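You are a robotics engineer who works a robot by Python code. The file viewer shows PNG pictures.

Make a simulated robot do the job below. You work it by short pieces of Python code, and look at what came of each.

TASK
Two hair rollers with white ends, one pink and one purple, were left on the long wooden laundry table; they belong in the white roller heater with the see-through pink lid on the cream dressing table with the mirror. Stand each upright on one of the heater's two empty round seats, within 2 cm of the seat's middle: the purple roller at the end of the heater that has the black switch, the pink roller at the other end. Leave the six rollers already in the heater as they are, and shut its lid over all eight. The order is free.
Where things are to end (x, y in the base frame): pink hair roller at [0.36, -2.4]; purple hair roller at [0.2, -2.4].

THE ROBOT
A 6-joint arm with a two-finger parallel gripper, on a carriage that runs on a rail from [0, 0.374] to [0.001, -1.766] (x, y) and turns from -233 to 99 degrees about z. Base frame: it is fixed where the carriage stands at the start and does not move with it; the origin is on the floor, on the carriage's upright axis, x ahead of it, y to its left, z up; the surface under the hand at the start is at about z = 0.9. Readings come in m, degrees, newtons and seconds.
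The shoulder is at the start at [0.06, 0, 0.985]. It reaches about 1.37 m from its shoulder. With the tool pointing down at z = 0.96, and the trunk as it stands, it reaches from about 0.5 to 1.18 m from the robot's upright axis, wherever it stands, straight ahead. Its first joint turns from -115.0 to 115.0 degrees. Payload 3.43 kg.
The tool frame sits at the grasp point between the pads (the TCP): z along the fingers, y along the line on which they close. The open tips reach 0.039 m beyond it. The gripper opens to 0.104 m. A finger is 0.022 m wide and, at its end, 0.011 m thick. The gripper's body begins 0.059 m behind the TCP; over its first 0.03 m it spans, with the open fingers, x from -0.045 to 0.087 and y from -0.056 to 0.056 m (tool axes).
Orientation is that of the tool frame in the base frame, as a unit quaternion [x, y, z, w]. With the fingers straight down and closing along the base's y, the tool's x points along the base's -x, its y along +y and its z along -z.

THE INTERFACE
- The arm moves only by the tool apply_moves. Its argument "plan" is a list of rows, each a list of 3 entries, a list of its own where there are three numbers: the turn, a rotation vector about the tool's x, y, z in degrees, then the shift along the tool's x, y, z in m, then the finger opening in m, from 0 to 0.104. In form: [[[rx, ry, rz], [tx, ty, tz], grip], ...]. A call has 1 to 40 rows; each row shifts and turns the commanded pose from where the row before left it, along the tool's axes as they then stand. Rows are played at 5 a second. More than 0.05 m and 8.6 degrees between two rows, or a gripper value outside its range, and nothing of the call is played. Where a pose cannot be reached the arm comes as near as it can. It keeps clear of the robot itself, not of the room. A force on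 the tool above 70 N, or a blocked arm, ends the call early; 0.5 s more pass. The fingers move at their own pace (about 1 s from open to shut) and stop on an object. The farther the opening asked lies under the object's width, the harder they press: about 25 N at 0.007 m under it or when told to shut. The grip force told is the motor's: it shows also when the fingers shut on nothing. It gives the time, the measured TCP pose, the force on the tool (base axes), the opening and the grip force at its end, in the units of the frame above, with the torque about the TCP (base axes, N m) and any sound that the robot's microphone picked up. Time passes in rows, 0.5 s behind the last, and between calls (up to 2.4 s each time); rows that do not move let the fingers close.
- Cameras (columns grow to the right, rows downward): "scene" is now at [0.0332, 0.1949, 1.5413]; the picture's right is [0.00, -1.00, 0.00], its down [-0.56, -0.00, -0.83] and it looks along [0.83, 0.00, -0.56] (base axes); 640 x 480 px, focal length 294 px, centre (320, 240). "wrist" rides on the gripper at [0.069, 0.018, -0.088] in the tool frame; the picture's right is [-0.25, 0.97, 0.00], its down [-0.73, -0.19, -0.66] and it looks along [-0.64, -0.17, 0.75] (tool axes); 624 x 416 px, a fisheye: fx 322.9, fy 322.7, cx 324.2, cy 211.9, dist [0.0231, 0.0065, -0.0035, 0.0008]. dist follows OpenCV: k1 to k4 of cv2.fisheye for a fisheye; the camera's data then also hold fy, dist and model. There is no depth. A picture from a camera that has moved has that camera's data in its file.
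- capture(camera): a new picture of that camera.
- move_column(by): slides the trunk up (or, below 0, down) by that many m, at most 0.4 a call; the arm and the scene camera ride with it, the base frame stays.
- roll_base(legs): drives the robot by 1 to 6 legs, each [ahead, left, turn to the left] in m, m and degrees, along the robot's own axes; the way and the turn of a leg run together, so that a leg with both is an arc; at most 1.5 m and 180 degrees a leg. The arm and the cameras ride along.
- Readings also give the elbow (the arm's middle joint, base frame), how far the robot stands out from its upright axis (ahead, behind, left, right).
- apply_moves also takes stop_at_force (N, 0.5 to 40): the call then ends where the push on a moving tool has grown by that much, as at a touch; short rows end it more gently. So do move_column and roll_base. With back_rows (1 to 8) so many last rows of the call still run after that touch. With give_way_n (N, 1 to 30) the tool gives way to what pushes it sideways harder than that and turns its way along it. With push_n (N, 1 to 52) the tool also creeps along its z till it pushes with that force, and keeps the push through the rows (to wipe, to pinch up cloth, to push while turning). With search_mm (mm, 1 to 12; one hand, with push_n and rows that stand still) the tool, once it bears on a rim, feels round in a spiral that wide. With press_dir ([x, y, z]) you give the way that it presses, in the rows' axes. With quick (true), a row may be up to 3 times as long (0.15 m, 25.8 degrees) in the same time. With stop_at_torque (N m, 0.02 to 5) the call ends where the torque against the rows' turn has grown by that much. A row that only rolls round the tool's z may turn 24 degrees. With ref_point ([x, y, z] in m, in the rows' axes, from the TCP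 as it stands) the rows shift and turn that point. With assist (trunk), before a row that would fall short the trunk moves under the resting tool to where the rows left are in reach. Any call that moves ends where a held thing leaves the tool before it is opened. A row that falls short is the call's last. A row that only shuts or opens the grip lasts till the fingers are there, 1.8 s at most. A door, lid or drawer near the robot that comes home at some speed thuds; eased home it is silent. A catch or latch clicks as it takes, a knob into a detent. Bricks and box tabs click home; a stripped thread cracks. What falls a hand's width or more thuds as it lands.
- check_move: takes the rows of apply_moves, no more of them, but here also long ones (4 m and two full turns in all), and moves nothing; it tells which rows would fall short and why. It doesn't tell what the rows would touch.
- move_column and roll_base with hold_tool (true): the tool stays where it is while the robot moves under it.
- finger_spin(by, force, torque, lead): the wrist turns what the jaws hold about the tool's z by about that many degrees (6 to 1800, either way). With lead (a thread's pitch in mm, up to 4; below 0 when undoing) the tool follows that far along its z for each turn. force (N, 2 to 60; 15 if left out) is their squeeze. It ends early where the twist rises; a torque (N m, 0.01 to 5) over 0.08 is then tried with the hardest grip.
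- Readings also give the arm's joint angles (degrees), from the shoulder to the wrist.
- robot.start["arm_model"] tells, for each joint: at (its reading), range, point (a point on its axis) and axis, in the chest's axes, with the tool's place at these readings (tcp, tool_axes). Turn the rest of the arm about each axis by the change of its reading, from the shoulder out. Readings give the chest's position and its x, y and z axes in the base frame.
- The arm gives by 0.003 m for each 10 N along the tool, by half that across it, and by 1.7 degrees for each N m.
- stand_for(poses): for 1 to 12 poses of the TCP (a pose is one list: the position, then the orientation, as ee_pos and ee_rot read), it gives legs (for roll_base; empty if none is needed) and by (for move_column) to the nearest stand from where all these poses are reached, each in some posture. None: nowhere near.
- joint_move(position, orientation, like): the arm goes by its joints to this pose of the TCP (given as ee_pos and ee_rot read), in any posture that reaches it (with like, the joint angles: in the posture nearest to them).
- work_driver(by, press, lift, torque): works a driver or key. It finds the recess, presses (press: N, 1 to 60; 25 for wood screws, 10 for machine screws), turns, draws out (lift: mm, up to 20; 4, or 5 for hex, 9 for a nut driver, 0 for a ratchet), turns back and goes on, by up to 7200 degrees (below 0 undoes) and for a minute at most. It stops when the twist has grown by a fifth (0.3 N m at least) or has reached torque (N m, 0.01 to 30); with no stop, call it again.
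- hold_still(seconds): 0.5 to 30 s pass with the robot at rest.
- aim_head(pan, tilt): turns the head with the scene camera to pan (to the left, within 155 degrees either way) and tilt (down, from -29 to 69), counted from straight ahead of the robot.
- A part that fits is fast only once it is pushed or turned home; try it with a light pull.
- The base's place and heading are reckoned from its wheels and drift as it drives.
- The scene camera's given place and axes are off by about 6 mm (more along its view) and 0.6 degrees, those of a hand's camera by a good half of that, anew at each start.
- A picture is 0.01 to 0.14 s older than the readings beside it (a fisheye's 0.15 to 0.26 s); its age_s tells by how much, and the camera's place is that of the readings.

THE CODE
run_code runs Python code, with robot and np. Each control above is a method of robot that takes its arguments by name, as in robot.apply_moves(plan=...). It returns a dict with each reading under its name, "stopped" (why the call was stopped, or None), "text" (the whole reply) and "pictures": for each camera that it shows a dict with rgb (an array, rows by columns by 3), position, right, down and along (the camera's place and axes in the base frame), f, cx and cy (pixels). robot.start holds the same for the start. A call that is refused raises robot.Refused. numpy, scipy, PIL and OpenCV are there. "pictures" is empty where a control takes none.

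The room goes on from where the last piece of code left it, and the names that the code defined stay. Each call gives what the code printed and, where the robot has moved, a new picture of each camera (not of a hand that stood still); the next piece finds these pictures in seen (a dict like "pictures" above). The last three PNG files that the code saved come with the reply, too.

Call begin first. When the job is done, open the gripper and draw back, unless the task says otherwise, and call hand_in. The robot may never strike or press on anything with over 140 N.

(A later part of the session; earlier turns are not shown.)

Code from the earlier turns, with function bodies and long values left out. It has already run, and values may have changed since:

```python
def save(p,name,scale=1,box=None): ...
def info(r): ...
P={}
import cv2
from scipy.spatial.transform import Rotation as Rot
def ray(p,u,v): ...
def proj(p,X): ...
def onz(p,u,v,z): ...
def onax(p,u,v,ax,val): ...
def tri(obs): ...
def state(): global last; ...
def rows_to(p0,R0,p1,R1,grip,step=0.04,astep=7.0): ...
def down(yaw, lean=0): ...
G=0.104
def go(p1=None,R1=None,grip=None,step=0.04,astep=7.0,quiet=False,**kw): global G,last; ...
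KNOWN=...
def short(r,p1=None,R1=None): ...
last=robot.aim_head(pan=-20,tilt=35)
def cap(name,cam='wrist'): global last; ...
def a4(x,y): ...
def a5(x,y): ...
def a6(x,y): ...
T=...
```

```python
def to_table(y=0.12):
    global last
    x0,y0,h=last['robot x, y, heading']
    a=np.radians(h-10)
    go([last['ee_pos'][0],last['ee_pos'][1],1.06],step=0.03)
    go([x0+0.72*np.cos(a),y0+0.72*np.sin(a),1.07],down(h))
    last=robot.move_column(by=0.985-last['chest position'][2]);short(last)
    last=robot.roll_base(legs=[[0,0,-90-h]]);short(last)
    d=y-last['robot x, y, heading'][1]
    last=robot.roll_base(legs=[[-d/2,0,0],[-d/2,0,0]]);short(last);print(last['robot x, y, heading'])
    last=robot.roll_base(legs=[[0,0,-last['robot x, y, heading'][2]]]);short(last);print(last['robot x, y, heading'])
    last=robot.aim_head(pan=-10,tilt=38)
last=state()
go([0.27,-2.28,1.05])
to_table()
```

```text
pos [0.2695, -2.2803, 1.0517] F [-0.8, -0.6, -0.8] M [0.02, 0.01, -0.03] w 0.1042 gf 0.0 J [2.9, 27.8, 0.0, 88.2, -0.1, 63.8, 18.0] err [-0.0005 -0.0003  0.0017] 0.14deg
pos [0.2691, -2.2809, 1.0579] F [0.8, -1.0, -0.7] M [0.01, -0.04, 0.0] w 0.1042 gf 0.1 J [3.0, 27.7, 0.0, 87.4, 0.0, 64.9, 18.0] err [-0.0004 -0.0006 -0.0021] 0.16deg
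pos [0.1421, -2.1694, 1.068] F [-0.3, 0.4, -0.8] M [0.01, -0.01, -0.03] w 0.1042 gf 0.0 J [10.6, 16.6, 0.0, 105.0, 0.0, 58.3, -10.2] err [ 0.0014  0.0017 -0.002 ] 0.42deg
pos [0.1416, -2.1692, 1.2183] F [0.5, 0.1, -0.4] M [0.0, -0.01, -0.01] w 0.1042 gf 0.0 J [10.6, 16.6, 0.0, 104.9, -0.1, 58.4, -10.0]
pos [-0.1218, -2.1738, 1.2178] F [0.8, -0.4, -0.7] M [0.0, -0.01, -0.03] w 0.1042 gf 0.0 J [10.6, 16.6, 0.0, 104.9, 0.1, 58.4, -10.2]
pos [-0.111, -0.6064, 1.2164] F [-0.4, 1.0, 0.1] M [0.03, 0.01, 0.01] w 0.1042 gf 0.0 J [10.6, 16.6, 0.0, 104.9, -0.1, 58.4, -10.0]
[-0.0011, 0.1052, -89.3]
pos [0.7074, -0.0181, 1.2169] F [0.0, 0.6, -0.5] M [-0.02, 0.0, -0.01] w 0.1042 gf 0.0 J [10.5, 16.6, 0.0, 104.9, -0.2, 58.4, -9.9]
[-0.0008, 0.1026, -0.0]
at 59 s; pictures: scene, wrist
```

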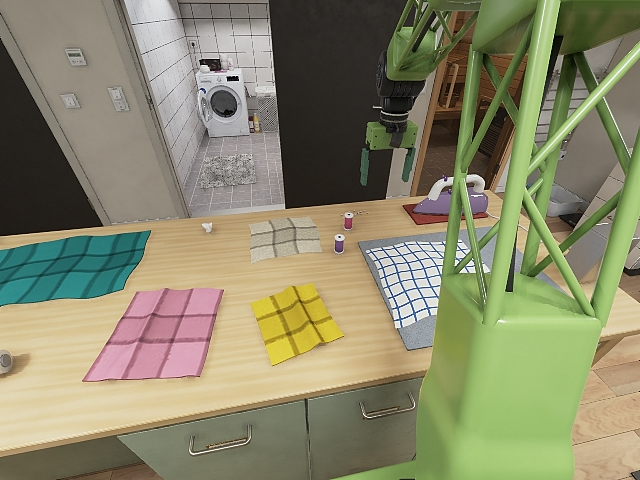

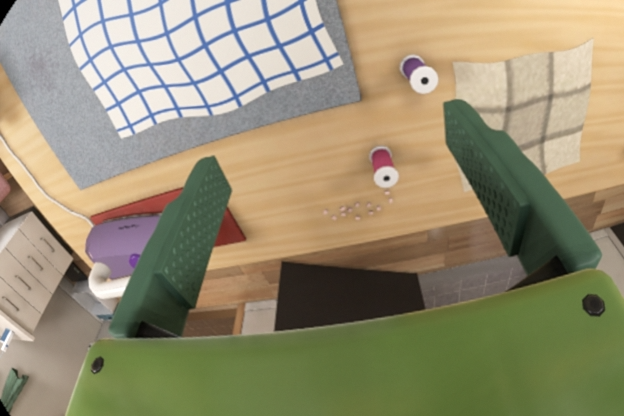

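```python
P['t0']=seen['wrist']
go([0.70,0.06,1.06],down(0)); cap('t1')
go([0.775,0.085,1.04],down(0)); cap('t2')
def hole(p,X,rad=14):
    # dark centre hole near the projection of X
    u,v=proj(p,X) if len(X)==3 else X
    g=p['rgb'].astype(float); u0,v0=int(round(u)),int(round(v))
    sub=g[max(0,v0-rad):v0+rad+1,max(0,u0-rad):u0+rad+1]
    mx=sub.max(2); sat=mx-sub.min(2)
    m=((mx<120)&(sat<30)).astype(np.uint8)
    n,lab,st,ce=cv2.connectedComponentsWithStats(m)
    best=None
    for i in range(1,n):
        c=ce[i]+[max(0,u0-rad),max(0,v0-rad)]; d=np.hypot(c[0]-u,c[1]-v)
        if st[i,4]>=3 and (best is None or d<best[0]): best=(d,c,st[i,4])
    return None if best is None else (p,best[1][0],best[1][1])
for nm,X in (('purple',[0.77,0.083,0.955]),('pink',[0.885,0.02,0.955])):
    o=[hole(P[k],X,25) for k in ('t0','t1','t2')]
    print(nm,[None if a is None else (round(a[1],1),round(a[2],1)) for a in o])
    o=[a for a in o if a]
    if len(o)>1: print(tri(o))
save(P['t1'],'a.png',2);save(P['t2'],'b.png',2)
```

```text
pos [0.6997, 0.061, 1.0617] F [0.3, 0.0, 0.0] M [-0.01, -0.01, 0.05] w 0.1042 gf 0.1 J [3.5, 23.0, 0.0, 117.4, -0.4, 39.6, -3.2] err [-0.0003  0.001   0.0017] 0.49deg
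pos [0.7756, 0.083, 1.0382] F [-0.5, -0.2, 0.0] M [0.03, -0.01, 0.01] w 0.1042 gf 0.0 J [1.5, 29.0, 0.0, 109.4, 0.4, 41.7, -1.9] err [ 0.0006 -0.002  -0.0018] 0.26deg
purple [(np.float64(424.3), np.float64(80.5)), (np.float64(373.8), np.float64(179.3)), (np.float64(313.8), np.float64(106.5))]
(array([0.7714, 0.0797, 0.9604]), [0.0006, 0.001, 0.0008])
pink [(np.float64(386.0), np.float64(177.9)), (np.float64(328.8), np.float64(289.2)), (np.float64(278.6), np.float64(267.1))]
(array([0.8944, 0.015 , 0.9604]), [0.0003, 0.0008, 0.0007])
at 62 s; pictures: scene, wrist, a.png, b.png
```

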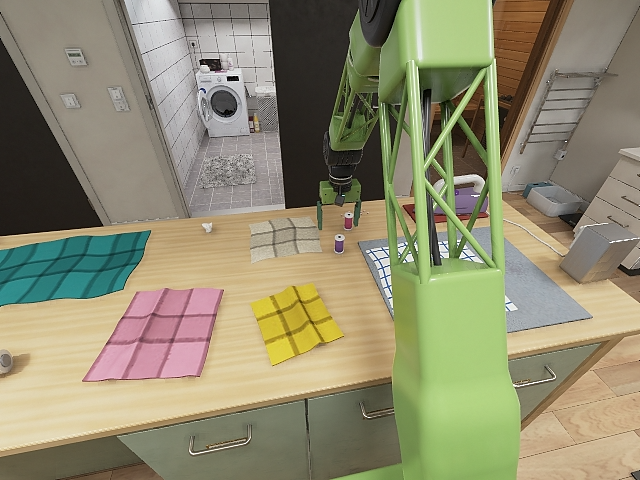

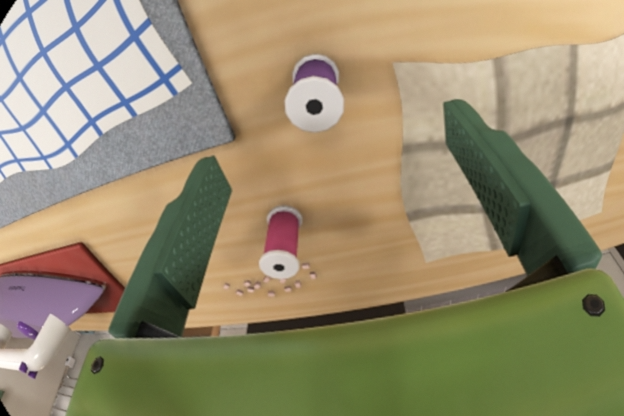

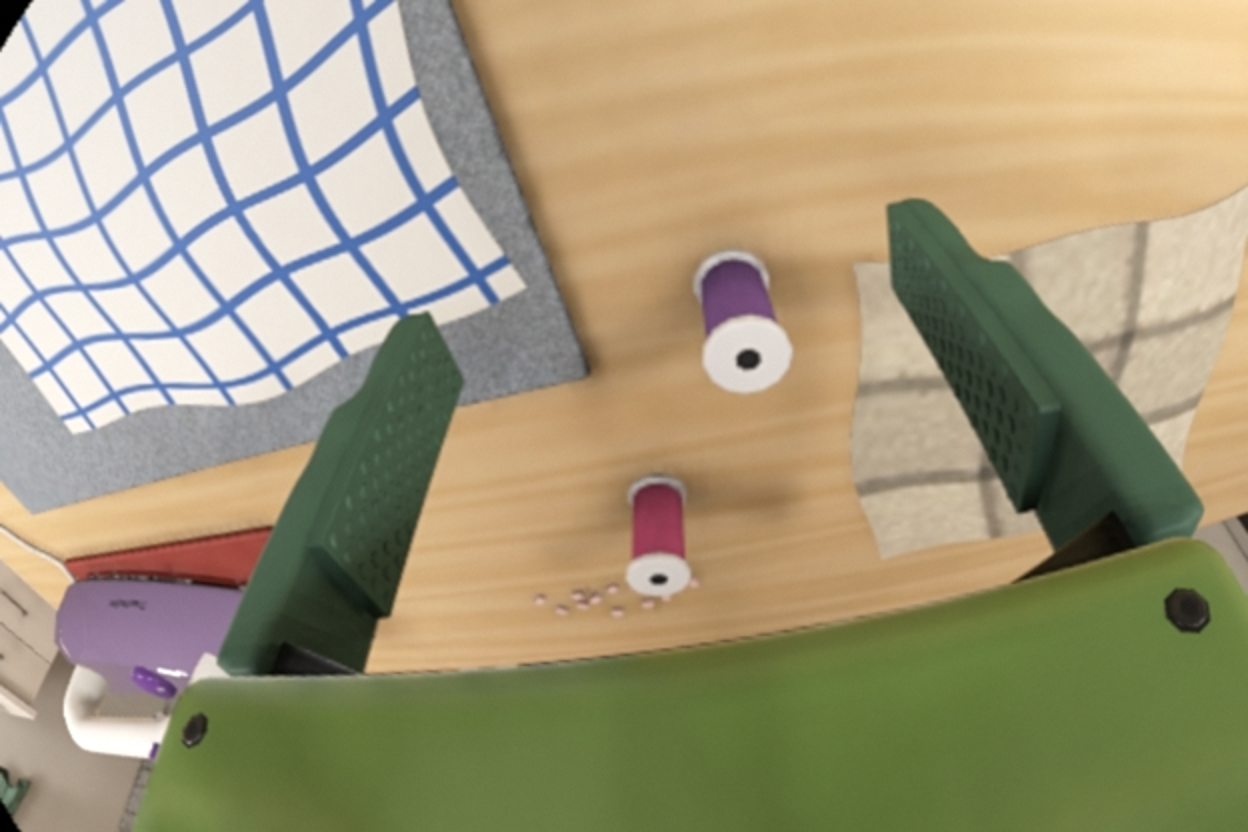

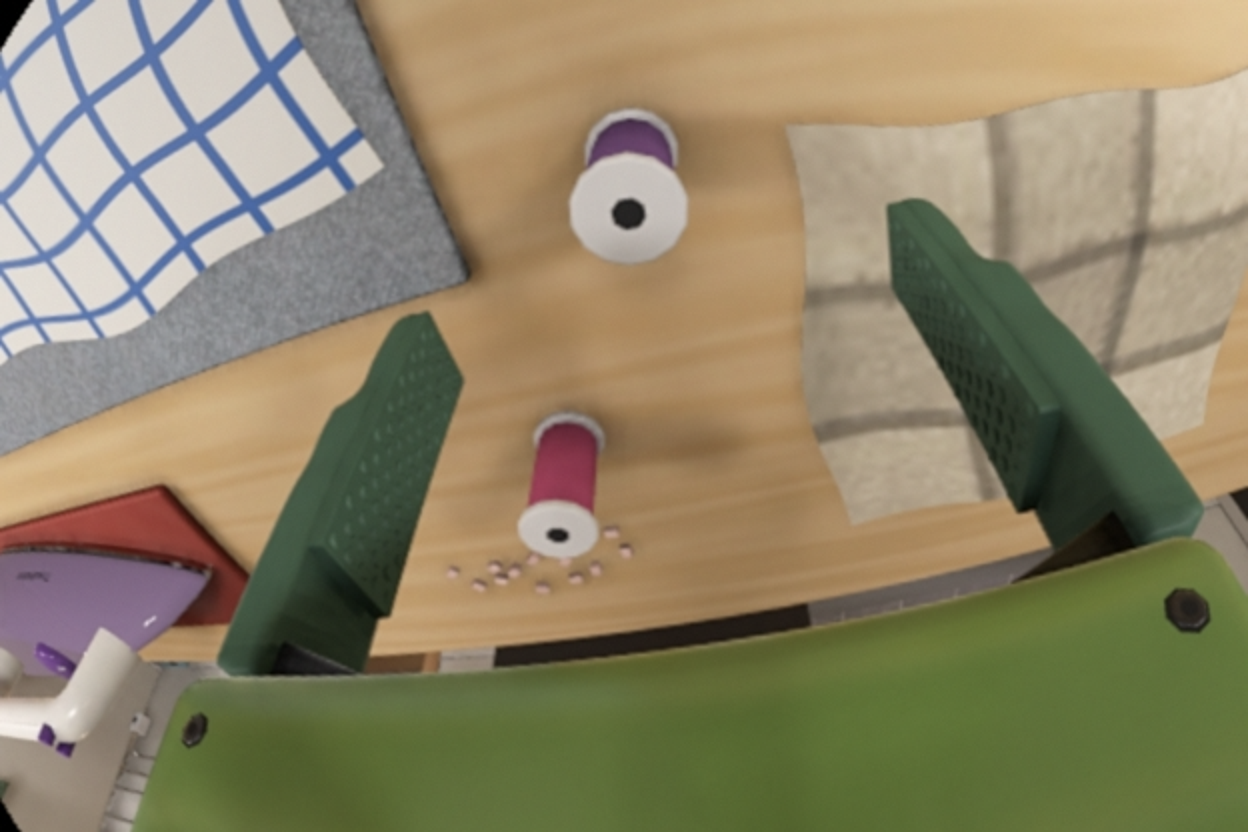

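```python
def toolpt(r,x): return np.array(r['ee_pos'])+Rot.from_quat(r['ee_rot']).apply(x)
def intool(r,X): return Rot.from_quat(r['ee_rot']).inv().apply(np.array(X)-r['ee_pos'])
last=state()
for x in (0.011,-0.011):
  for y in (0.052,-0.052):
    print(x,y,2*proj(P['t2'],toolpt(last,[x,y,0.039]))+1)
CAL=[]
Xp=np.array([0.7714,0.0797,0.9604])
for k,(yaw,dz,back) in enumerate([(0,0.065,0),(70,0.065,0),(70,0.09,0.06),(-70,0.09,0.06),(-70,0.065,0),(0,0.065,0)]):
    R=down(yaw)
    go(Xp+[0,0,dz]+R.apply([back,0,0]),R,quiet=True)
    p=cap('c%d'%k); o=hole(p,Xp,25)
    CAL.append(o); print(yaw,onz(p,o[1],o[2],0.9604))
```

```text
0.011 0.052 [871.41 202.62]
0.011 -0.052 [420.7107 307.4697]
-0.011 0.052 [878.0085 290.0242]
-0.011 -0.052 [458.276  379.4651]
0 [0.7716 0.0792 0.9604]
70 [0.7689 0.0802 0.9604]
70 [0.7687 0.0804 0.9604]
-70 [0.7711 0.0771 0.9604]
-70 [0.7715 0.0768 0.9604]
0 [0.7709 0.08   0.9604]
at 78 s; pictures: scene, wrist
```

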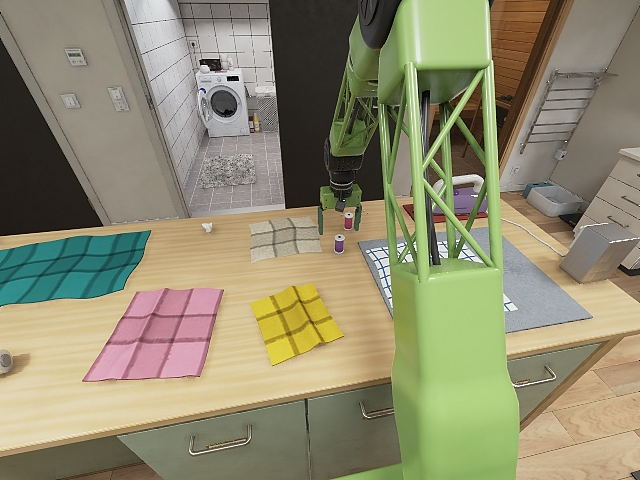

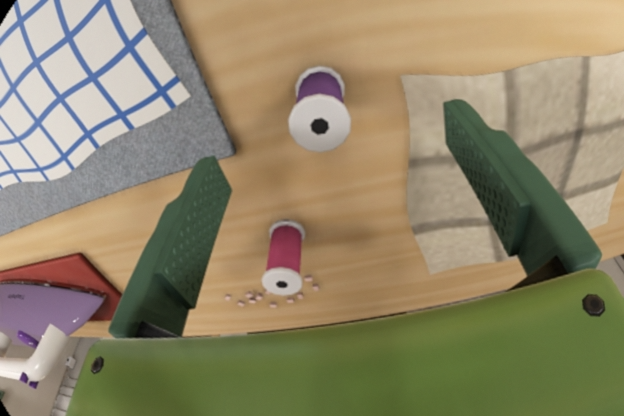

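```python
def fix(p):
    q=dict(p)
    # tool axes from the camera's axes
    C=np.array([p['right'],p['down'],p['along']]).T
    Ct=np.array([[-0.2523,0.9677,0.0],[-0.7298,-0.1904,-0.6566],[-0.6354,-0.1656,0.7542]]).T
    Rt=C@np.linalg.inv(Ct)
    q['position']=np.array(p['position'])+Rt@np.array([0.00175,-0.0013,0]); return q
Xp,res=tri([(fix(o[0]),o[1],o[2]) for o in CAL]);print(Xp,res)
go([Xp[0],Xp[1],1.02],down(0),grip=0.06)
go([Xp[0],Xp[1],0.961],down(0),step=0.012,stop_at_force=6)
cap('g0');save(P['g0'],'a.png',2)
o=hole(P['g0'],Xp,25);print(intool(last,onz(fix(o[0]),o[1],o[2],Xp[2])))
```

```text
[0.7695 0.0782 0.9604] [0.0005, 0.0001, 0.0002, 0.0002, 0.0003, 0.0005]
pos [0.7669, 0.0786, 1.0201] F [0.2, 0.5, 0.0] M [0.0, -0.03, 0.01] w 0.0597 gf 0.0 J [1.9, 29.7, 0.0, 111.0, 0.3, 39.3, -2.2] err [-0.0026  0.0004  0.0001] 0.26deg
pos [0.7709, 0.0788, 0.9606] F [0.4, 0.6, 0.0] M [0.01, 0.01, -0.01] w 0.0597 gf 0.1 J [1.8, 33.6, 0.0, 113.0, -0.6, 33.6, -1.3] err [ 0.0014  0.0006 -0.0004] 0.41deg
[-0.0008  0.0005  0.0002]
at 82 s; pictures: scene, wrist, a.png
```

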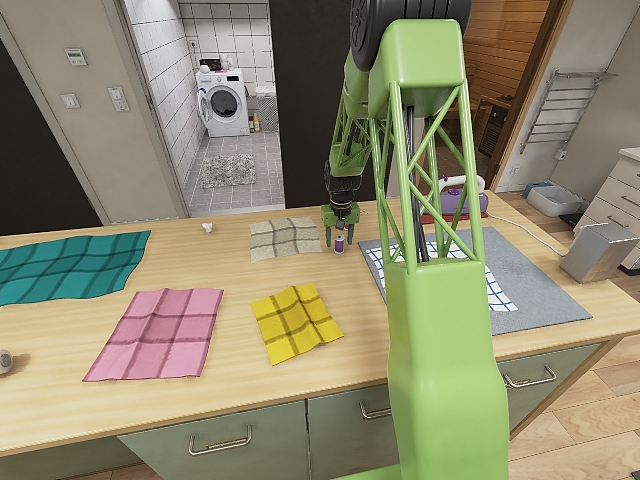

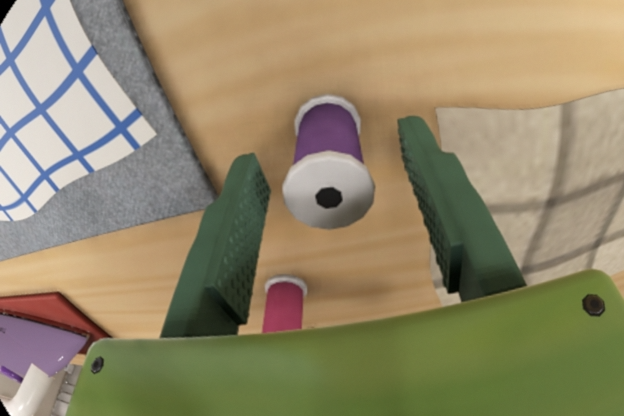

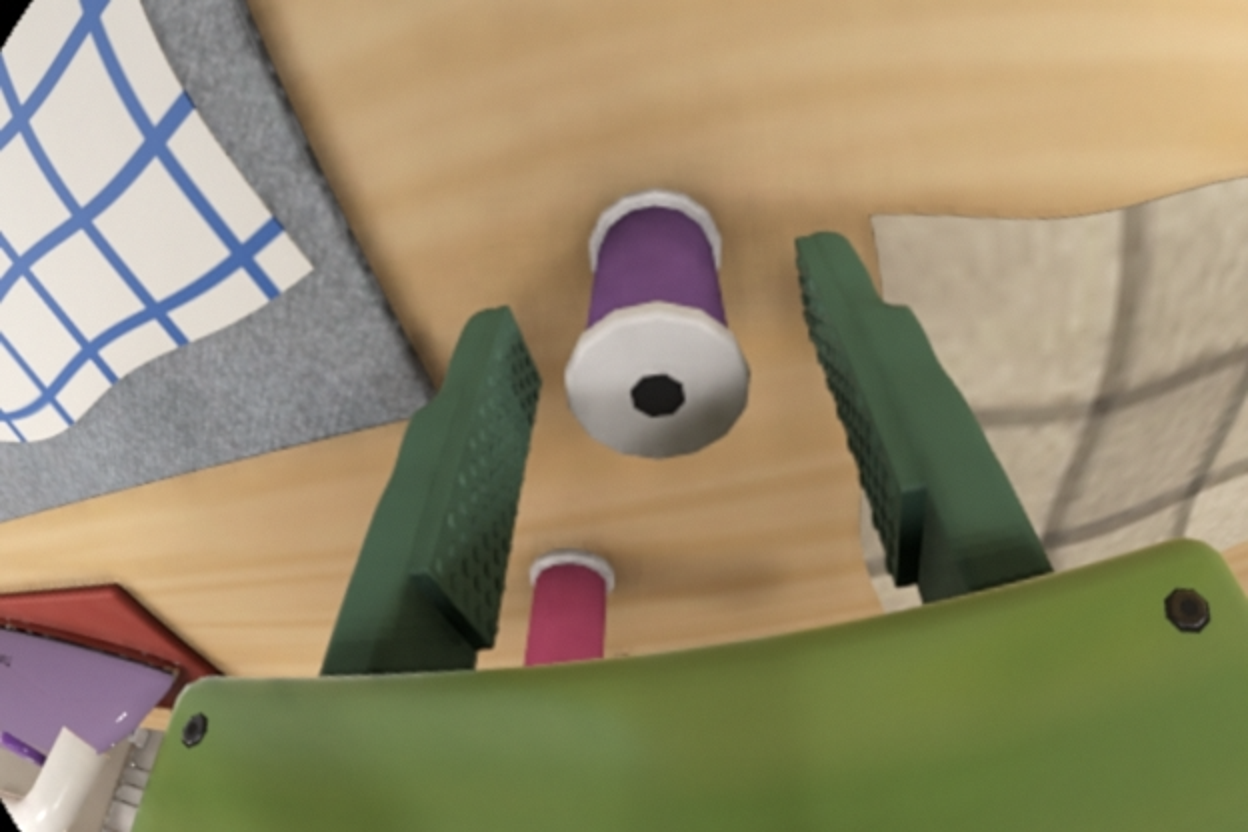

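```python
def grip(*ws):
    global last,G
    for w in ws:
        last=robot.apply_moves(plan=[[[0,0,0],[0,0,0],w]]*2);G=w;short(last)
grip(0.04,0.034,0.029,0.023)
cap('g1');save(P['g1'],'a.png',4,(240,70,420,260))
zg=last['ee_pos'][2];print('grasp z',zg)
go(np.array(last['ee_pos'])+[0,0,0.04],down(0),step=0.01)
cap('g2');save(P['g2'],'b.png',4,(240,70,420,260))
```

```text
pos [0.7709, 0.0788, 0.9607] F [1.0, 0.1, 0.6] M [0.0, 0.0, 0.0] w 0.0396 gf 0.1 J [1.8, 33.6, 0.0, 113.0, -0.6, 33.6, -1.3] | mean force: [0.13, 0.22, -0.16]
pos [0.7709, 0.0788, 0.9607] F [0.4, 0.2, 1.2] M [-0.01, 0.02, 0.01] w 0.0339 gf 0.0 J [1.8, 33.6, 0.0, 113.0, -0.6, 33.6, -1.3] | mean force: [0.11, 0.02, -0.03]
pos [0.7709, 0.0788, 0.9606] F [-0.6, -0.4, 0.8] M [-0.04, 0.0, 0.01] w 0.0324 gf 9.9 J [1.8, 33.6, 0.0, 113.0, -0.6, 33.6, -1.3] | mean force: [-0.11, 0.34, 0.15]
pos [0.7709, 0.0788, 0.9605] F [0.2, -0.3, -1.2] M [0.01, 0.0, 0.0] w 0.0324 gf 23.6 J [1.8, 33.6, 0.0, 113.0, -0.6, 33.6, -1.3] | mean force: [0.06, 0.06, 0.37]
grasp z 0.9605
pos [0.7713, 0.0799, 1.0002] F [0.8, 0.1, 0.3] M [0.01, -0.03, 0.02] w 0.0324 gf 23.6 J [1.9, 31.1, 0.0, 111.5, 0.3, 37.5, -2.1] err [ 0.0004  0.0011 -0.0003] 0.26deg
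at 88 s; pictures: scene, wrist, a.png, b.png
```

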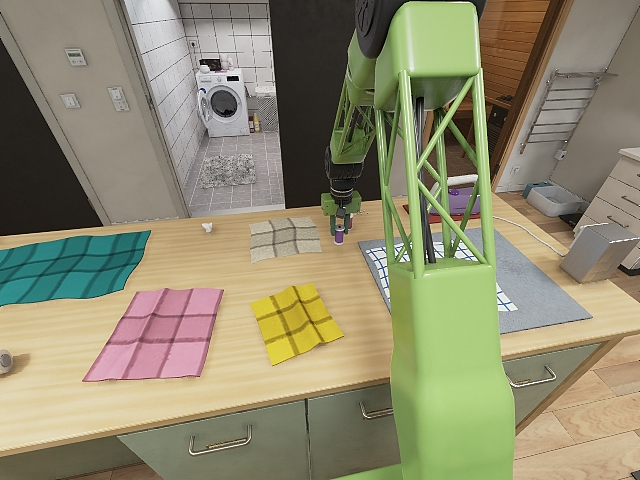

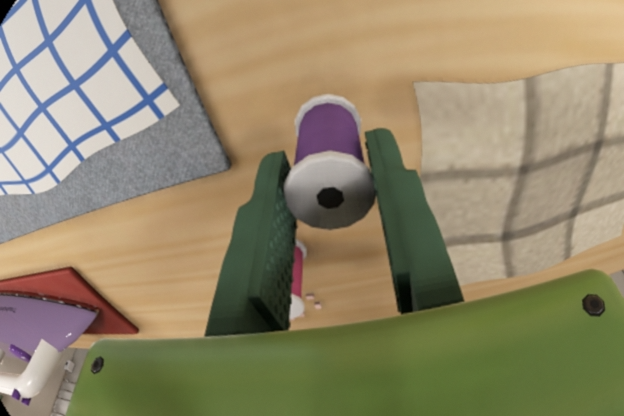

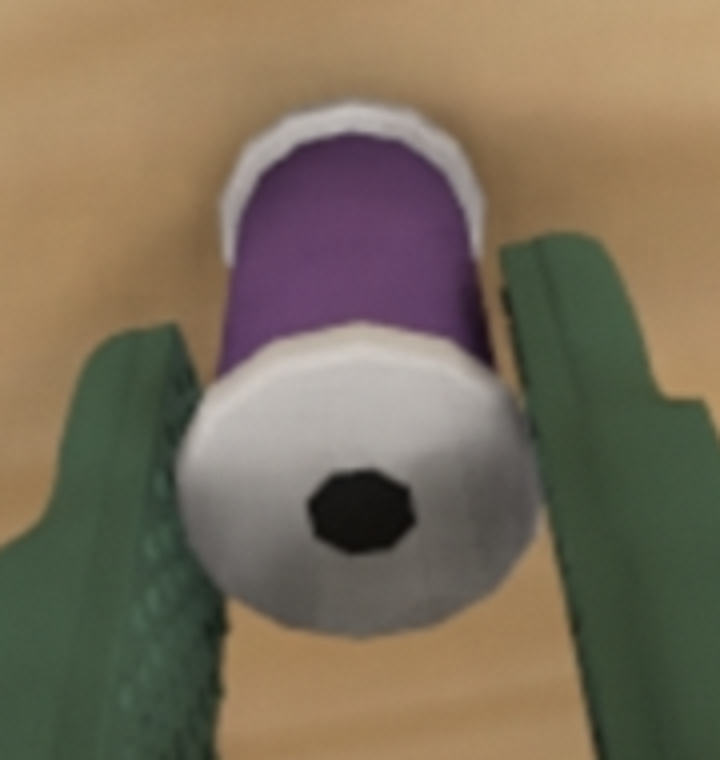

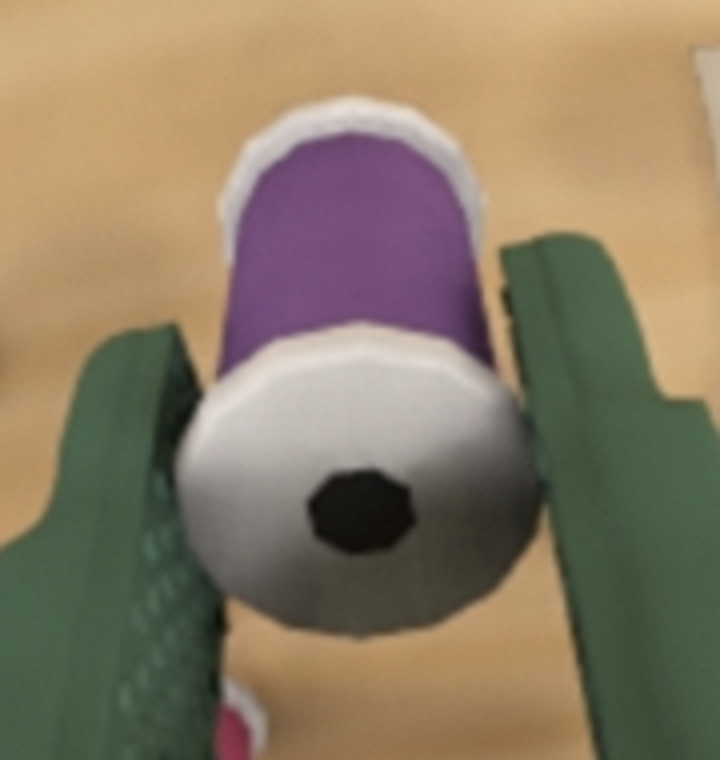

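```python
def to_dresser():
    global last
    x0,y0,h=last['robot x, y, heading']
    go([last['ee_pos'][0],last['ee_pos'][1],1.12],step=0.03)
    a=np.radians(h-6)
    go([x0+0.72*np.cos(a),y0+0.72*np.sin(a),1.22],down(h),step=0.03)
    last=robot.roll_base(legs=[[0,0,-90-h]]);short(last)
    d=last['robot x, y, heading'][1]+1.465
    last=robot.roll_base(legs=[[d/2,0,0],[d/2,0,0]]);short(last);print(last['robot x, y, heading'])
    last=robot.roll_base(legs=[[0,0,-69-last['robot x, y, heading'][2]]]);short(last);print(last['robot x, y, heading'])
    last=robot.move_column(by=-0.15);short(last)
    last=robot.aim_head(pan=-20,tilt=35)
to_dresser()
go([0.27,-2.27,1.02],down(-90),step=0.03);cap('d0')
save(P['d0'],'a.png',2)
```

```text
pos [0.7705, 0.0798, 1.1189] F [0.2, 0.8, -0.9] M [-0.02, -0.02, -0.05] w 0.0324 gf 23.4 J [1.8, 24.5, 0.0, 105.4, 0.2, 50.2, -2.0] err [-0.0008 -0.0001 -0.0011] 0.00deg
pos [0.7157, 0.0267, 1.2202] F [0.7, 0.2, -0.8] M [0.02, 0.01, -0.03] w 0.0324 gf 23.9 J [6.5, 16.5, 0.0, 104.5, -0.2, 59.0, -6.4] err [0.0006 0.0006 0.0002] 0.25deg
pos [-0.0767, -0.6125, 1.2198] F [0.2, -0.5, 0.0] M [0.01, 0.01, -0.01] w 0.0324 gf 24.2 J [6.5, 16.5, 0.0, 104.5, -0.2, 59.0, -6.4]
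pos [-0.0752, -2.1835, 1.2206] F [0.1, 0.6, 0.4] M [0.01, -0.02, 0.0] w 0.0324 gf 23.9 J [6.5, 16.5, 0.0, 104.5, -0.3, 59.0, -6.4]
[-0.0011, -1.4675, -90.2]
pos [0.187, -2.1638, 1.22] F [-0.3, -0.6, -0.3] M [-0.01, -0.01, 0.04] w 0.0324 gf 24.2 J [6.5, 16.5, 0.0, 104.5, -0.2, 59.0, -6.4]
[-0.0005, -1.4684, -68.8]
pos [0.1874, -2.1634, 1.0703] F [0.1, -0.3, -1.0] M [0.02, 0.0, 0.0] w 0.0324 gf 24.2 J [6.5, 16.5, 0.0, 104.5, -0.3, 59.0, -6.4]
pos [0.2708, -2.2681, 1.0205] F [-0.7, 0.4, -0.6] M [-0.02, -0.02, -0.03] w 0.0324 gf 23.9 J [2.6, 27.7, 0.0, 92.2, 0.0, 60.3, 18.1] err [0.0008 0.0019 0.0005] 0.34deg
at 111 s; pictures: scene, wrist, a.png
```

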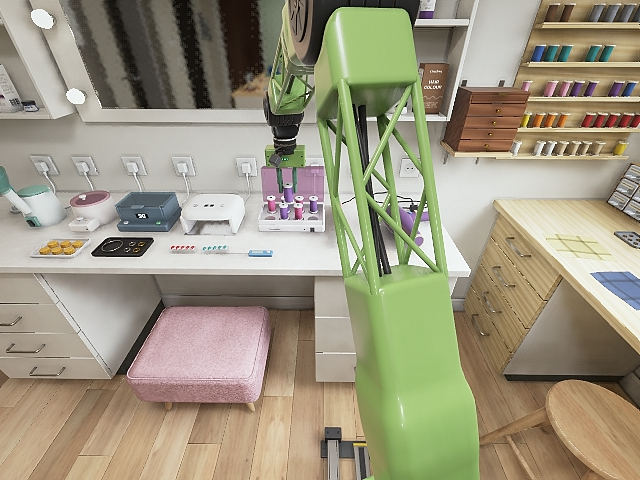

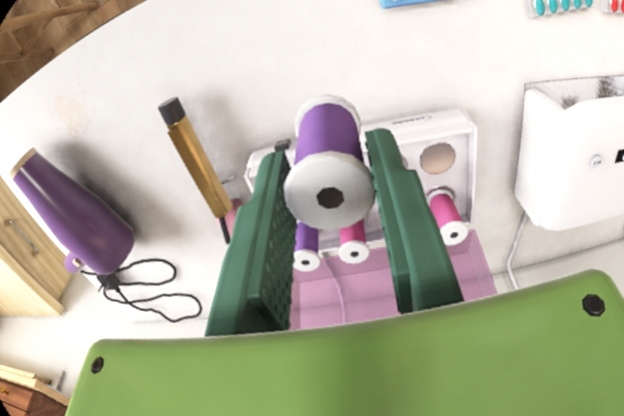

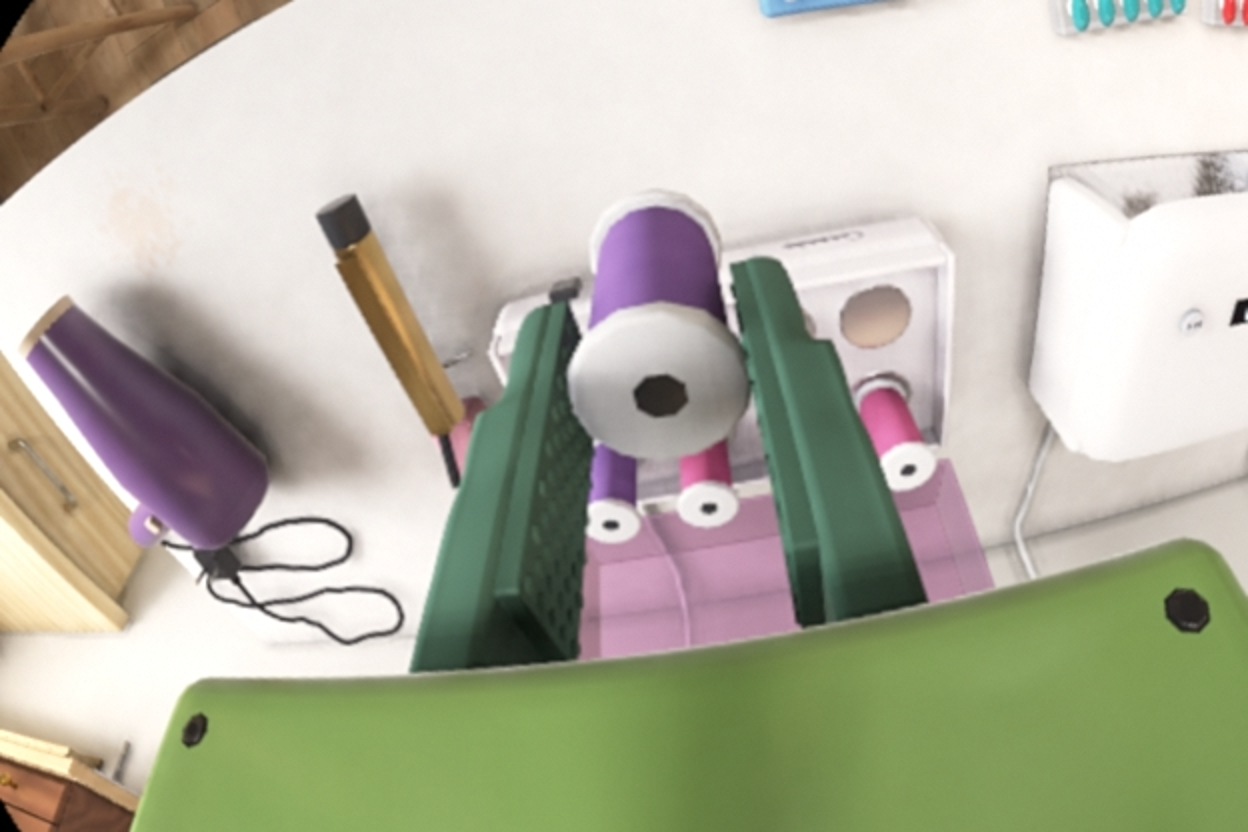

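```python
H={k:tri([(fix(o[0]),o[1],o[2]) for o in T[k]])[0] for k in T}
for k in H: print(k,H[k])
H['bpink2']=np.array([H['bpurp2'][0]+0.0545,H['bpurp2'][1],H['bpurp2'][2]])
def tops(p,names=('fpink','fpurp','bpurp','bpink','bpurp2','bpink2')):
    for k in names:
        try: o=hole(fix(p),H[k],8)
        except Exception: o=None
        if o: X=onz(o[0],o[1],o[2],0.8798); print(' ',k,X,'d',(X-H[k])[:2])
tops(P['d0'],('bpurp','bpink','bpink2'))
print('seatB',onz(fix(P['d0']),875/2-.5,316/2-.5,0.8215))
go([0.165,-2.345,0.99],down(-135),step=0.025);cap('d1');tops(P['d1'])
save(P['d1'],'a.png',2)
go([0.200,-2.396,0.965],down(-135),step=0.02);cap('d2');tops(P['d2'])
save(P['d2'],'b.png',2)
```

```text
fpink [ 0.2537 -2.3961  0.8793]
fpurp [ 0.3085 -2.3959  0.8793]
bpurp [ 0.1987 -2.4547  0.8793]
bpink [ 0.2535 -2.4549  0.8791]
bpurp2 [ 0.308  -2.4552  0.8785]
seatA [ 0.1993 -2.3952  0.8207]
seatB [ 0.3612 -2.3956  0.8215]
rimFA [ 0.1593 -2.3587  0.8338]
rimBA [ 0.158  -2.4953  0.8303]
lidBA [ 0.1596 -2.4958  0.839 ]
switch [ 0.2    -2.3507  0.8   ]
  bpurp [ 0.1996 -2.4552  0.8798] d [ 0.0009 -0.0005]
  bpink [ 0.254  -2.4546  0.8798] d [0.0006 0.0002]
  bpink2 [ 0.3625 -2.4543  0.8798] d [0.     0.0008]
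seatB [ 0.3612 -2.3938  0.8215]
pos [0.1617, -2.3457, 0.989] F [0.3, 0.4, 0.3] M [0.03, 0.0, 0.03] w 0.0324 gf 23.6 J [11.4, 32.4, 0.0, 87.5, -0.1, 59.9, 55.0] err [-0.0033 -0.0007 -0.001 ] 0.32deg
  fpink [ 0.2553 -2.3946  0.8798] d [0.0017 0.0015]
  fpurp [ 0.2548 -2.4518  0.8798] d [-0.0537 -0.0559]
  bpurp [ 0.2014 -2.4525  0.8798] d [0.0027 0.0022]
  bpink [ 0.2554 -2.4525  0.8798] d [0.002  0.0023]
  bpurp2 [ 0.3093 -2.4523  0.8798] d [0.0013 0.0028]
pos [0.2015, -2.3983, 0.966] F [0.1, 0.1, 0.2] M [-0.03, -0.03, -0.02] w 0.0324 gf 23.8 J [9.5, 38.0, 0.0, 79.3, -0.1, 62.9, 56.8] err [ 0.0015 -0.0023  0.001 ] 0.32deg
  fpink [ 0.2548 -2.3957  0.8798] d [0.0012 0.0004]
  fpurp [ 0.2684 -2.4241  0.8798] d [-0.0401 -0.0282]
  bpurp [ 0.1989 -2.4531  0.8798] d [0.0002 0.0016]
  bpink [ 0.2551 -2.4538  0.8798] d [0.0016 0.0011]
  bpurp2 [ 0.309  -2.4539  0.8798] d [0.001  0.0013]
at 115 s; pictures: scene, wrist, a.png, b.png
```

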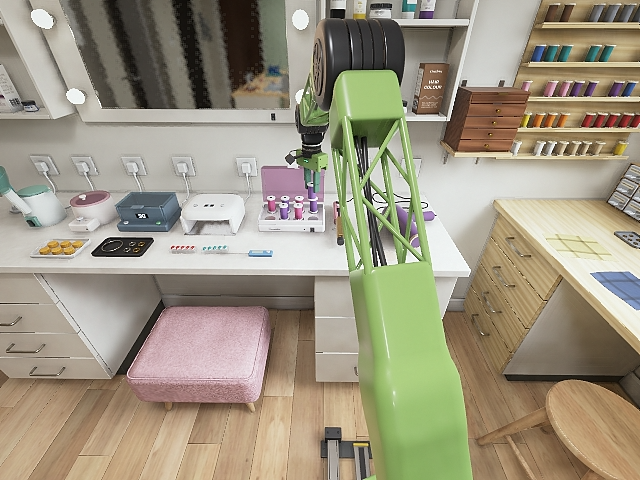

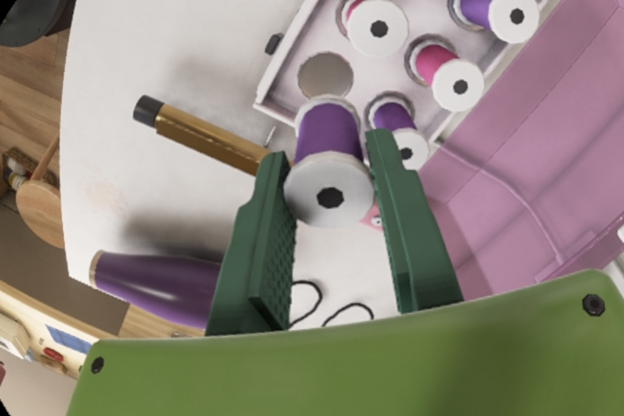

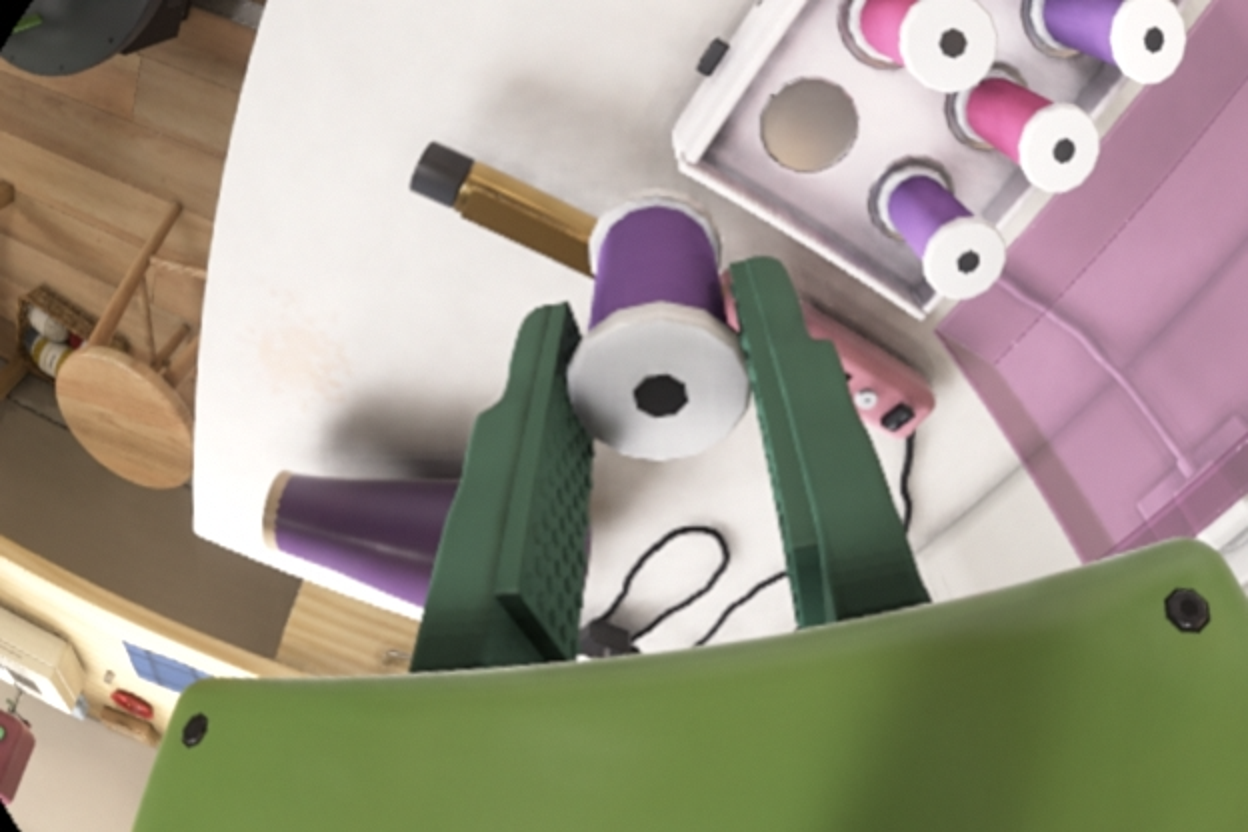

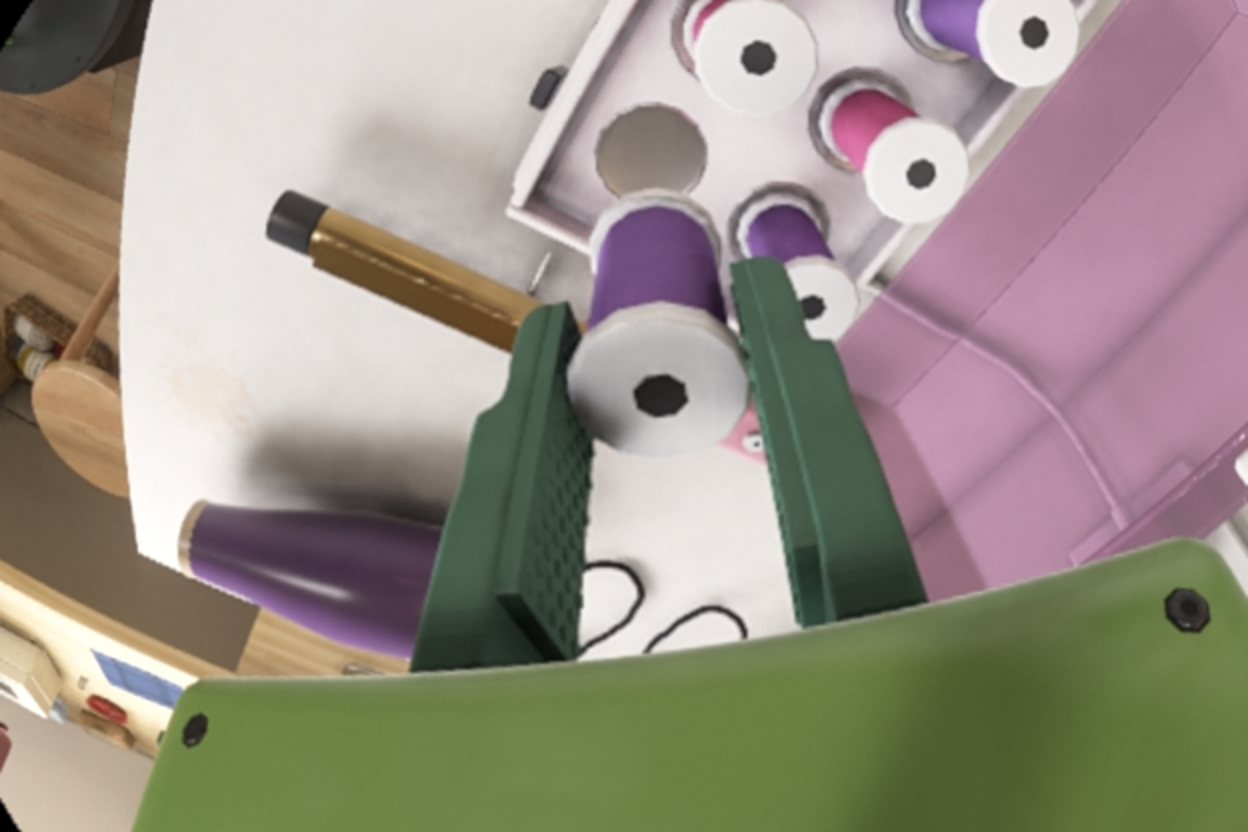

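```python
SA=onz(fix(P['d2']),651/2-.5,153/2-.5,0.821);print(SA, onz(fix(P['d1']),809/2-.5,124/2-.5,0.821))
tx,ty=0.2001,-2.3955
go([tx,ty,0.945],down(-135),step=0.01)
go([tx,ty,0.915],down(-135),step=0.008,stop_at_force=4)
go([tx,ty,0.892],down(-135),step=0.008,stop_at_force=4)
cap('d3');tops(P['d3'],('fpink','bpink'))
save(P['d3'],'a.png',3,(200,0,520,300))
```

```text
[ 0.2019 -2.3944  0.821 ] [ 0.2015 -2.3929  0.821 ]
pos [0.1988, -2.3944, 0.9446] F [0.6, 0.2, -0.5] M [0.0, -0.01, 0.01] w 0.0324 gf 24.0 J [9.5, 38.3, 0.0, 81.3, -0.1, 60.5, 56.7] err [-0.0013  0.0011 -0.0004] 0.32deg
pos [0.201, -2.395, 0.9157] F [0.4, 0.4, -0.7] M [0.0, -0.01, 0.04] w 0.0324 gf 23.9 J [9.5, 39.5, 0.0, 82.9, 0.2, 57.5, 56.3] err [0.0009 0.0005 0.0007] 0.37deg
pos [0.2018, -2.395, 0.8915] F [0.6, 0.1, -0.7] M [-0.01, 0.02, 0.0] w 0.0324 gf 24.0 J [9.5, 40.5, 0.0, 84.1, 0.2, 55.3, 56.3] err [ 0.0017  0.0005 -0.0005] 0.37deg
  fpink [ 0.2541 -2.3957  0.8798] d [0.0005 0.0004]
  bpink [ 0.2549 -2.4544  0.8798] d [0.0014 0.0005]
at 119 s; pictures: scene, wrist, a.png
```

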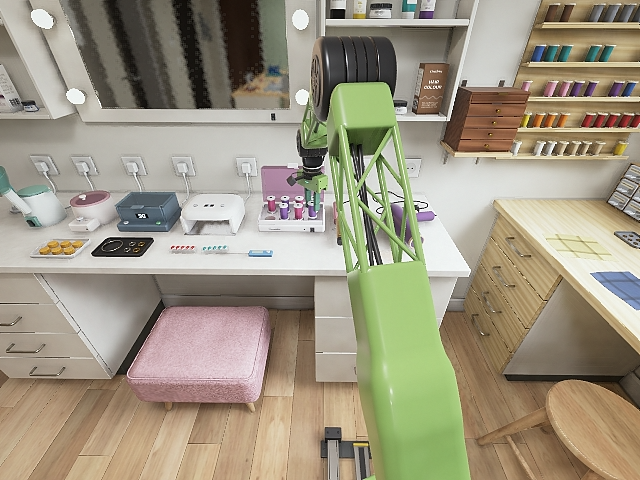

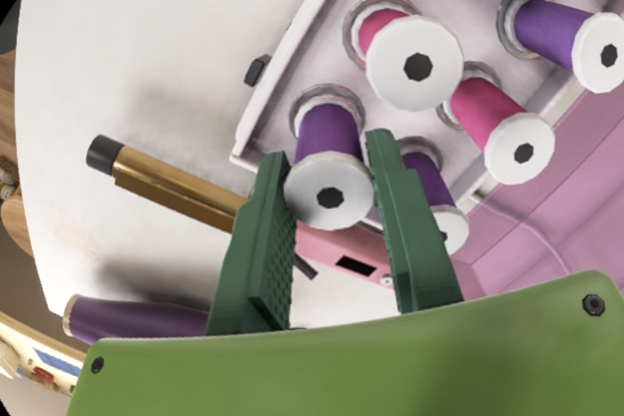

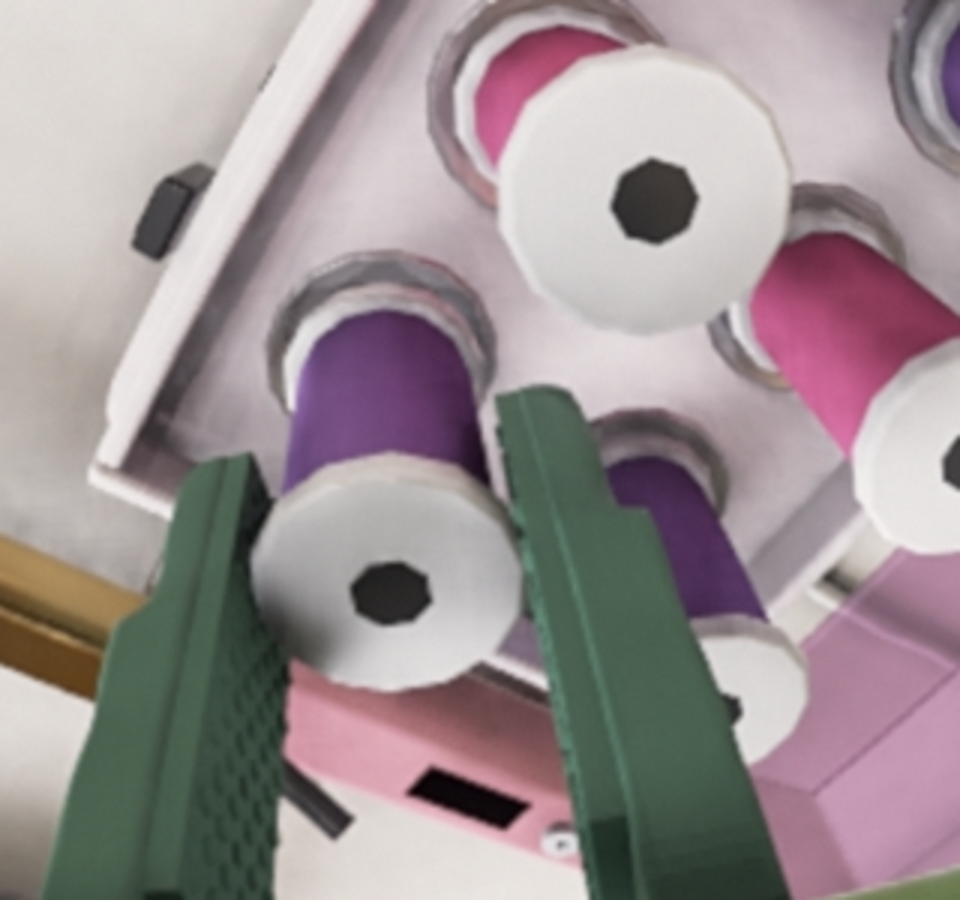

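```python
def settle(zmin=0.874):
    global last
    # small steps straight down till the force rises
    n=int((last['ee_pos'][2]-zmin)/0.0015)
    last=robot.apply_moves(plan=[[[0,0,0],[0,0,0.0015],G]]*n,stop_at_force=2.5)
    print(last['stopped']);short(last)
    last=robot.hold_still(seconds=1.0);short(last)
settle()
cap('d4');save(P['d4'],'a.png',3,(200,0,520,300))
```

```text
stopped in row 10: the force on the tool changed by as much as was asked; the commanded pose now lies on the row's line, as far along as the tool got
pos [0.2013, -2.3958, 0.8794] F [0.3, -0.1, -0.1] M [0.02, 0.0, 0.02] w 0.0324 gf 23.5 J [9.6, 40.9, 0.0, 84.7, 0.2, 54.3, 56.2] | stopped in row 10: the force on the tool changed by as much as was asked; the commanded pose now lies on the row's line, as far along as the tool got
pos [0.2013, -2.3957, 0.8794] F [0.9, -0.5, -0.3] M [0.01, 0.02, -0.03] w 0.0324 gf 23.4 J [9.6, 40.9, 0.0, 84.7, 0.2, 54.3, 56.2] | mean force: [-0.01, 0.0, -0.14]
at 123 s; pictures: scene, wrist, a.png
```

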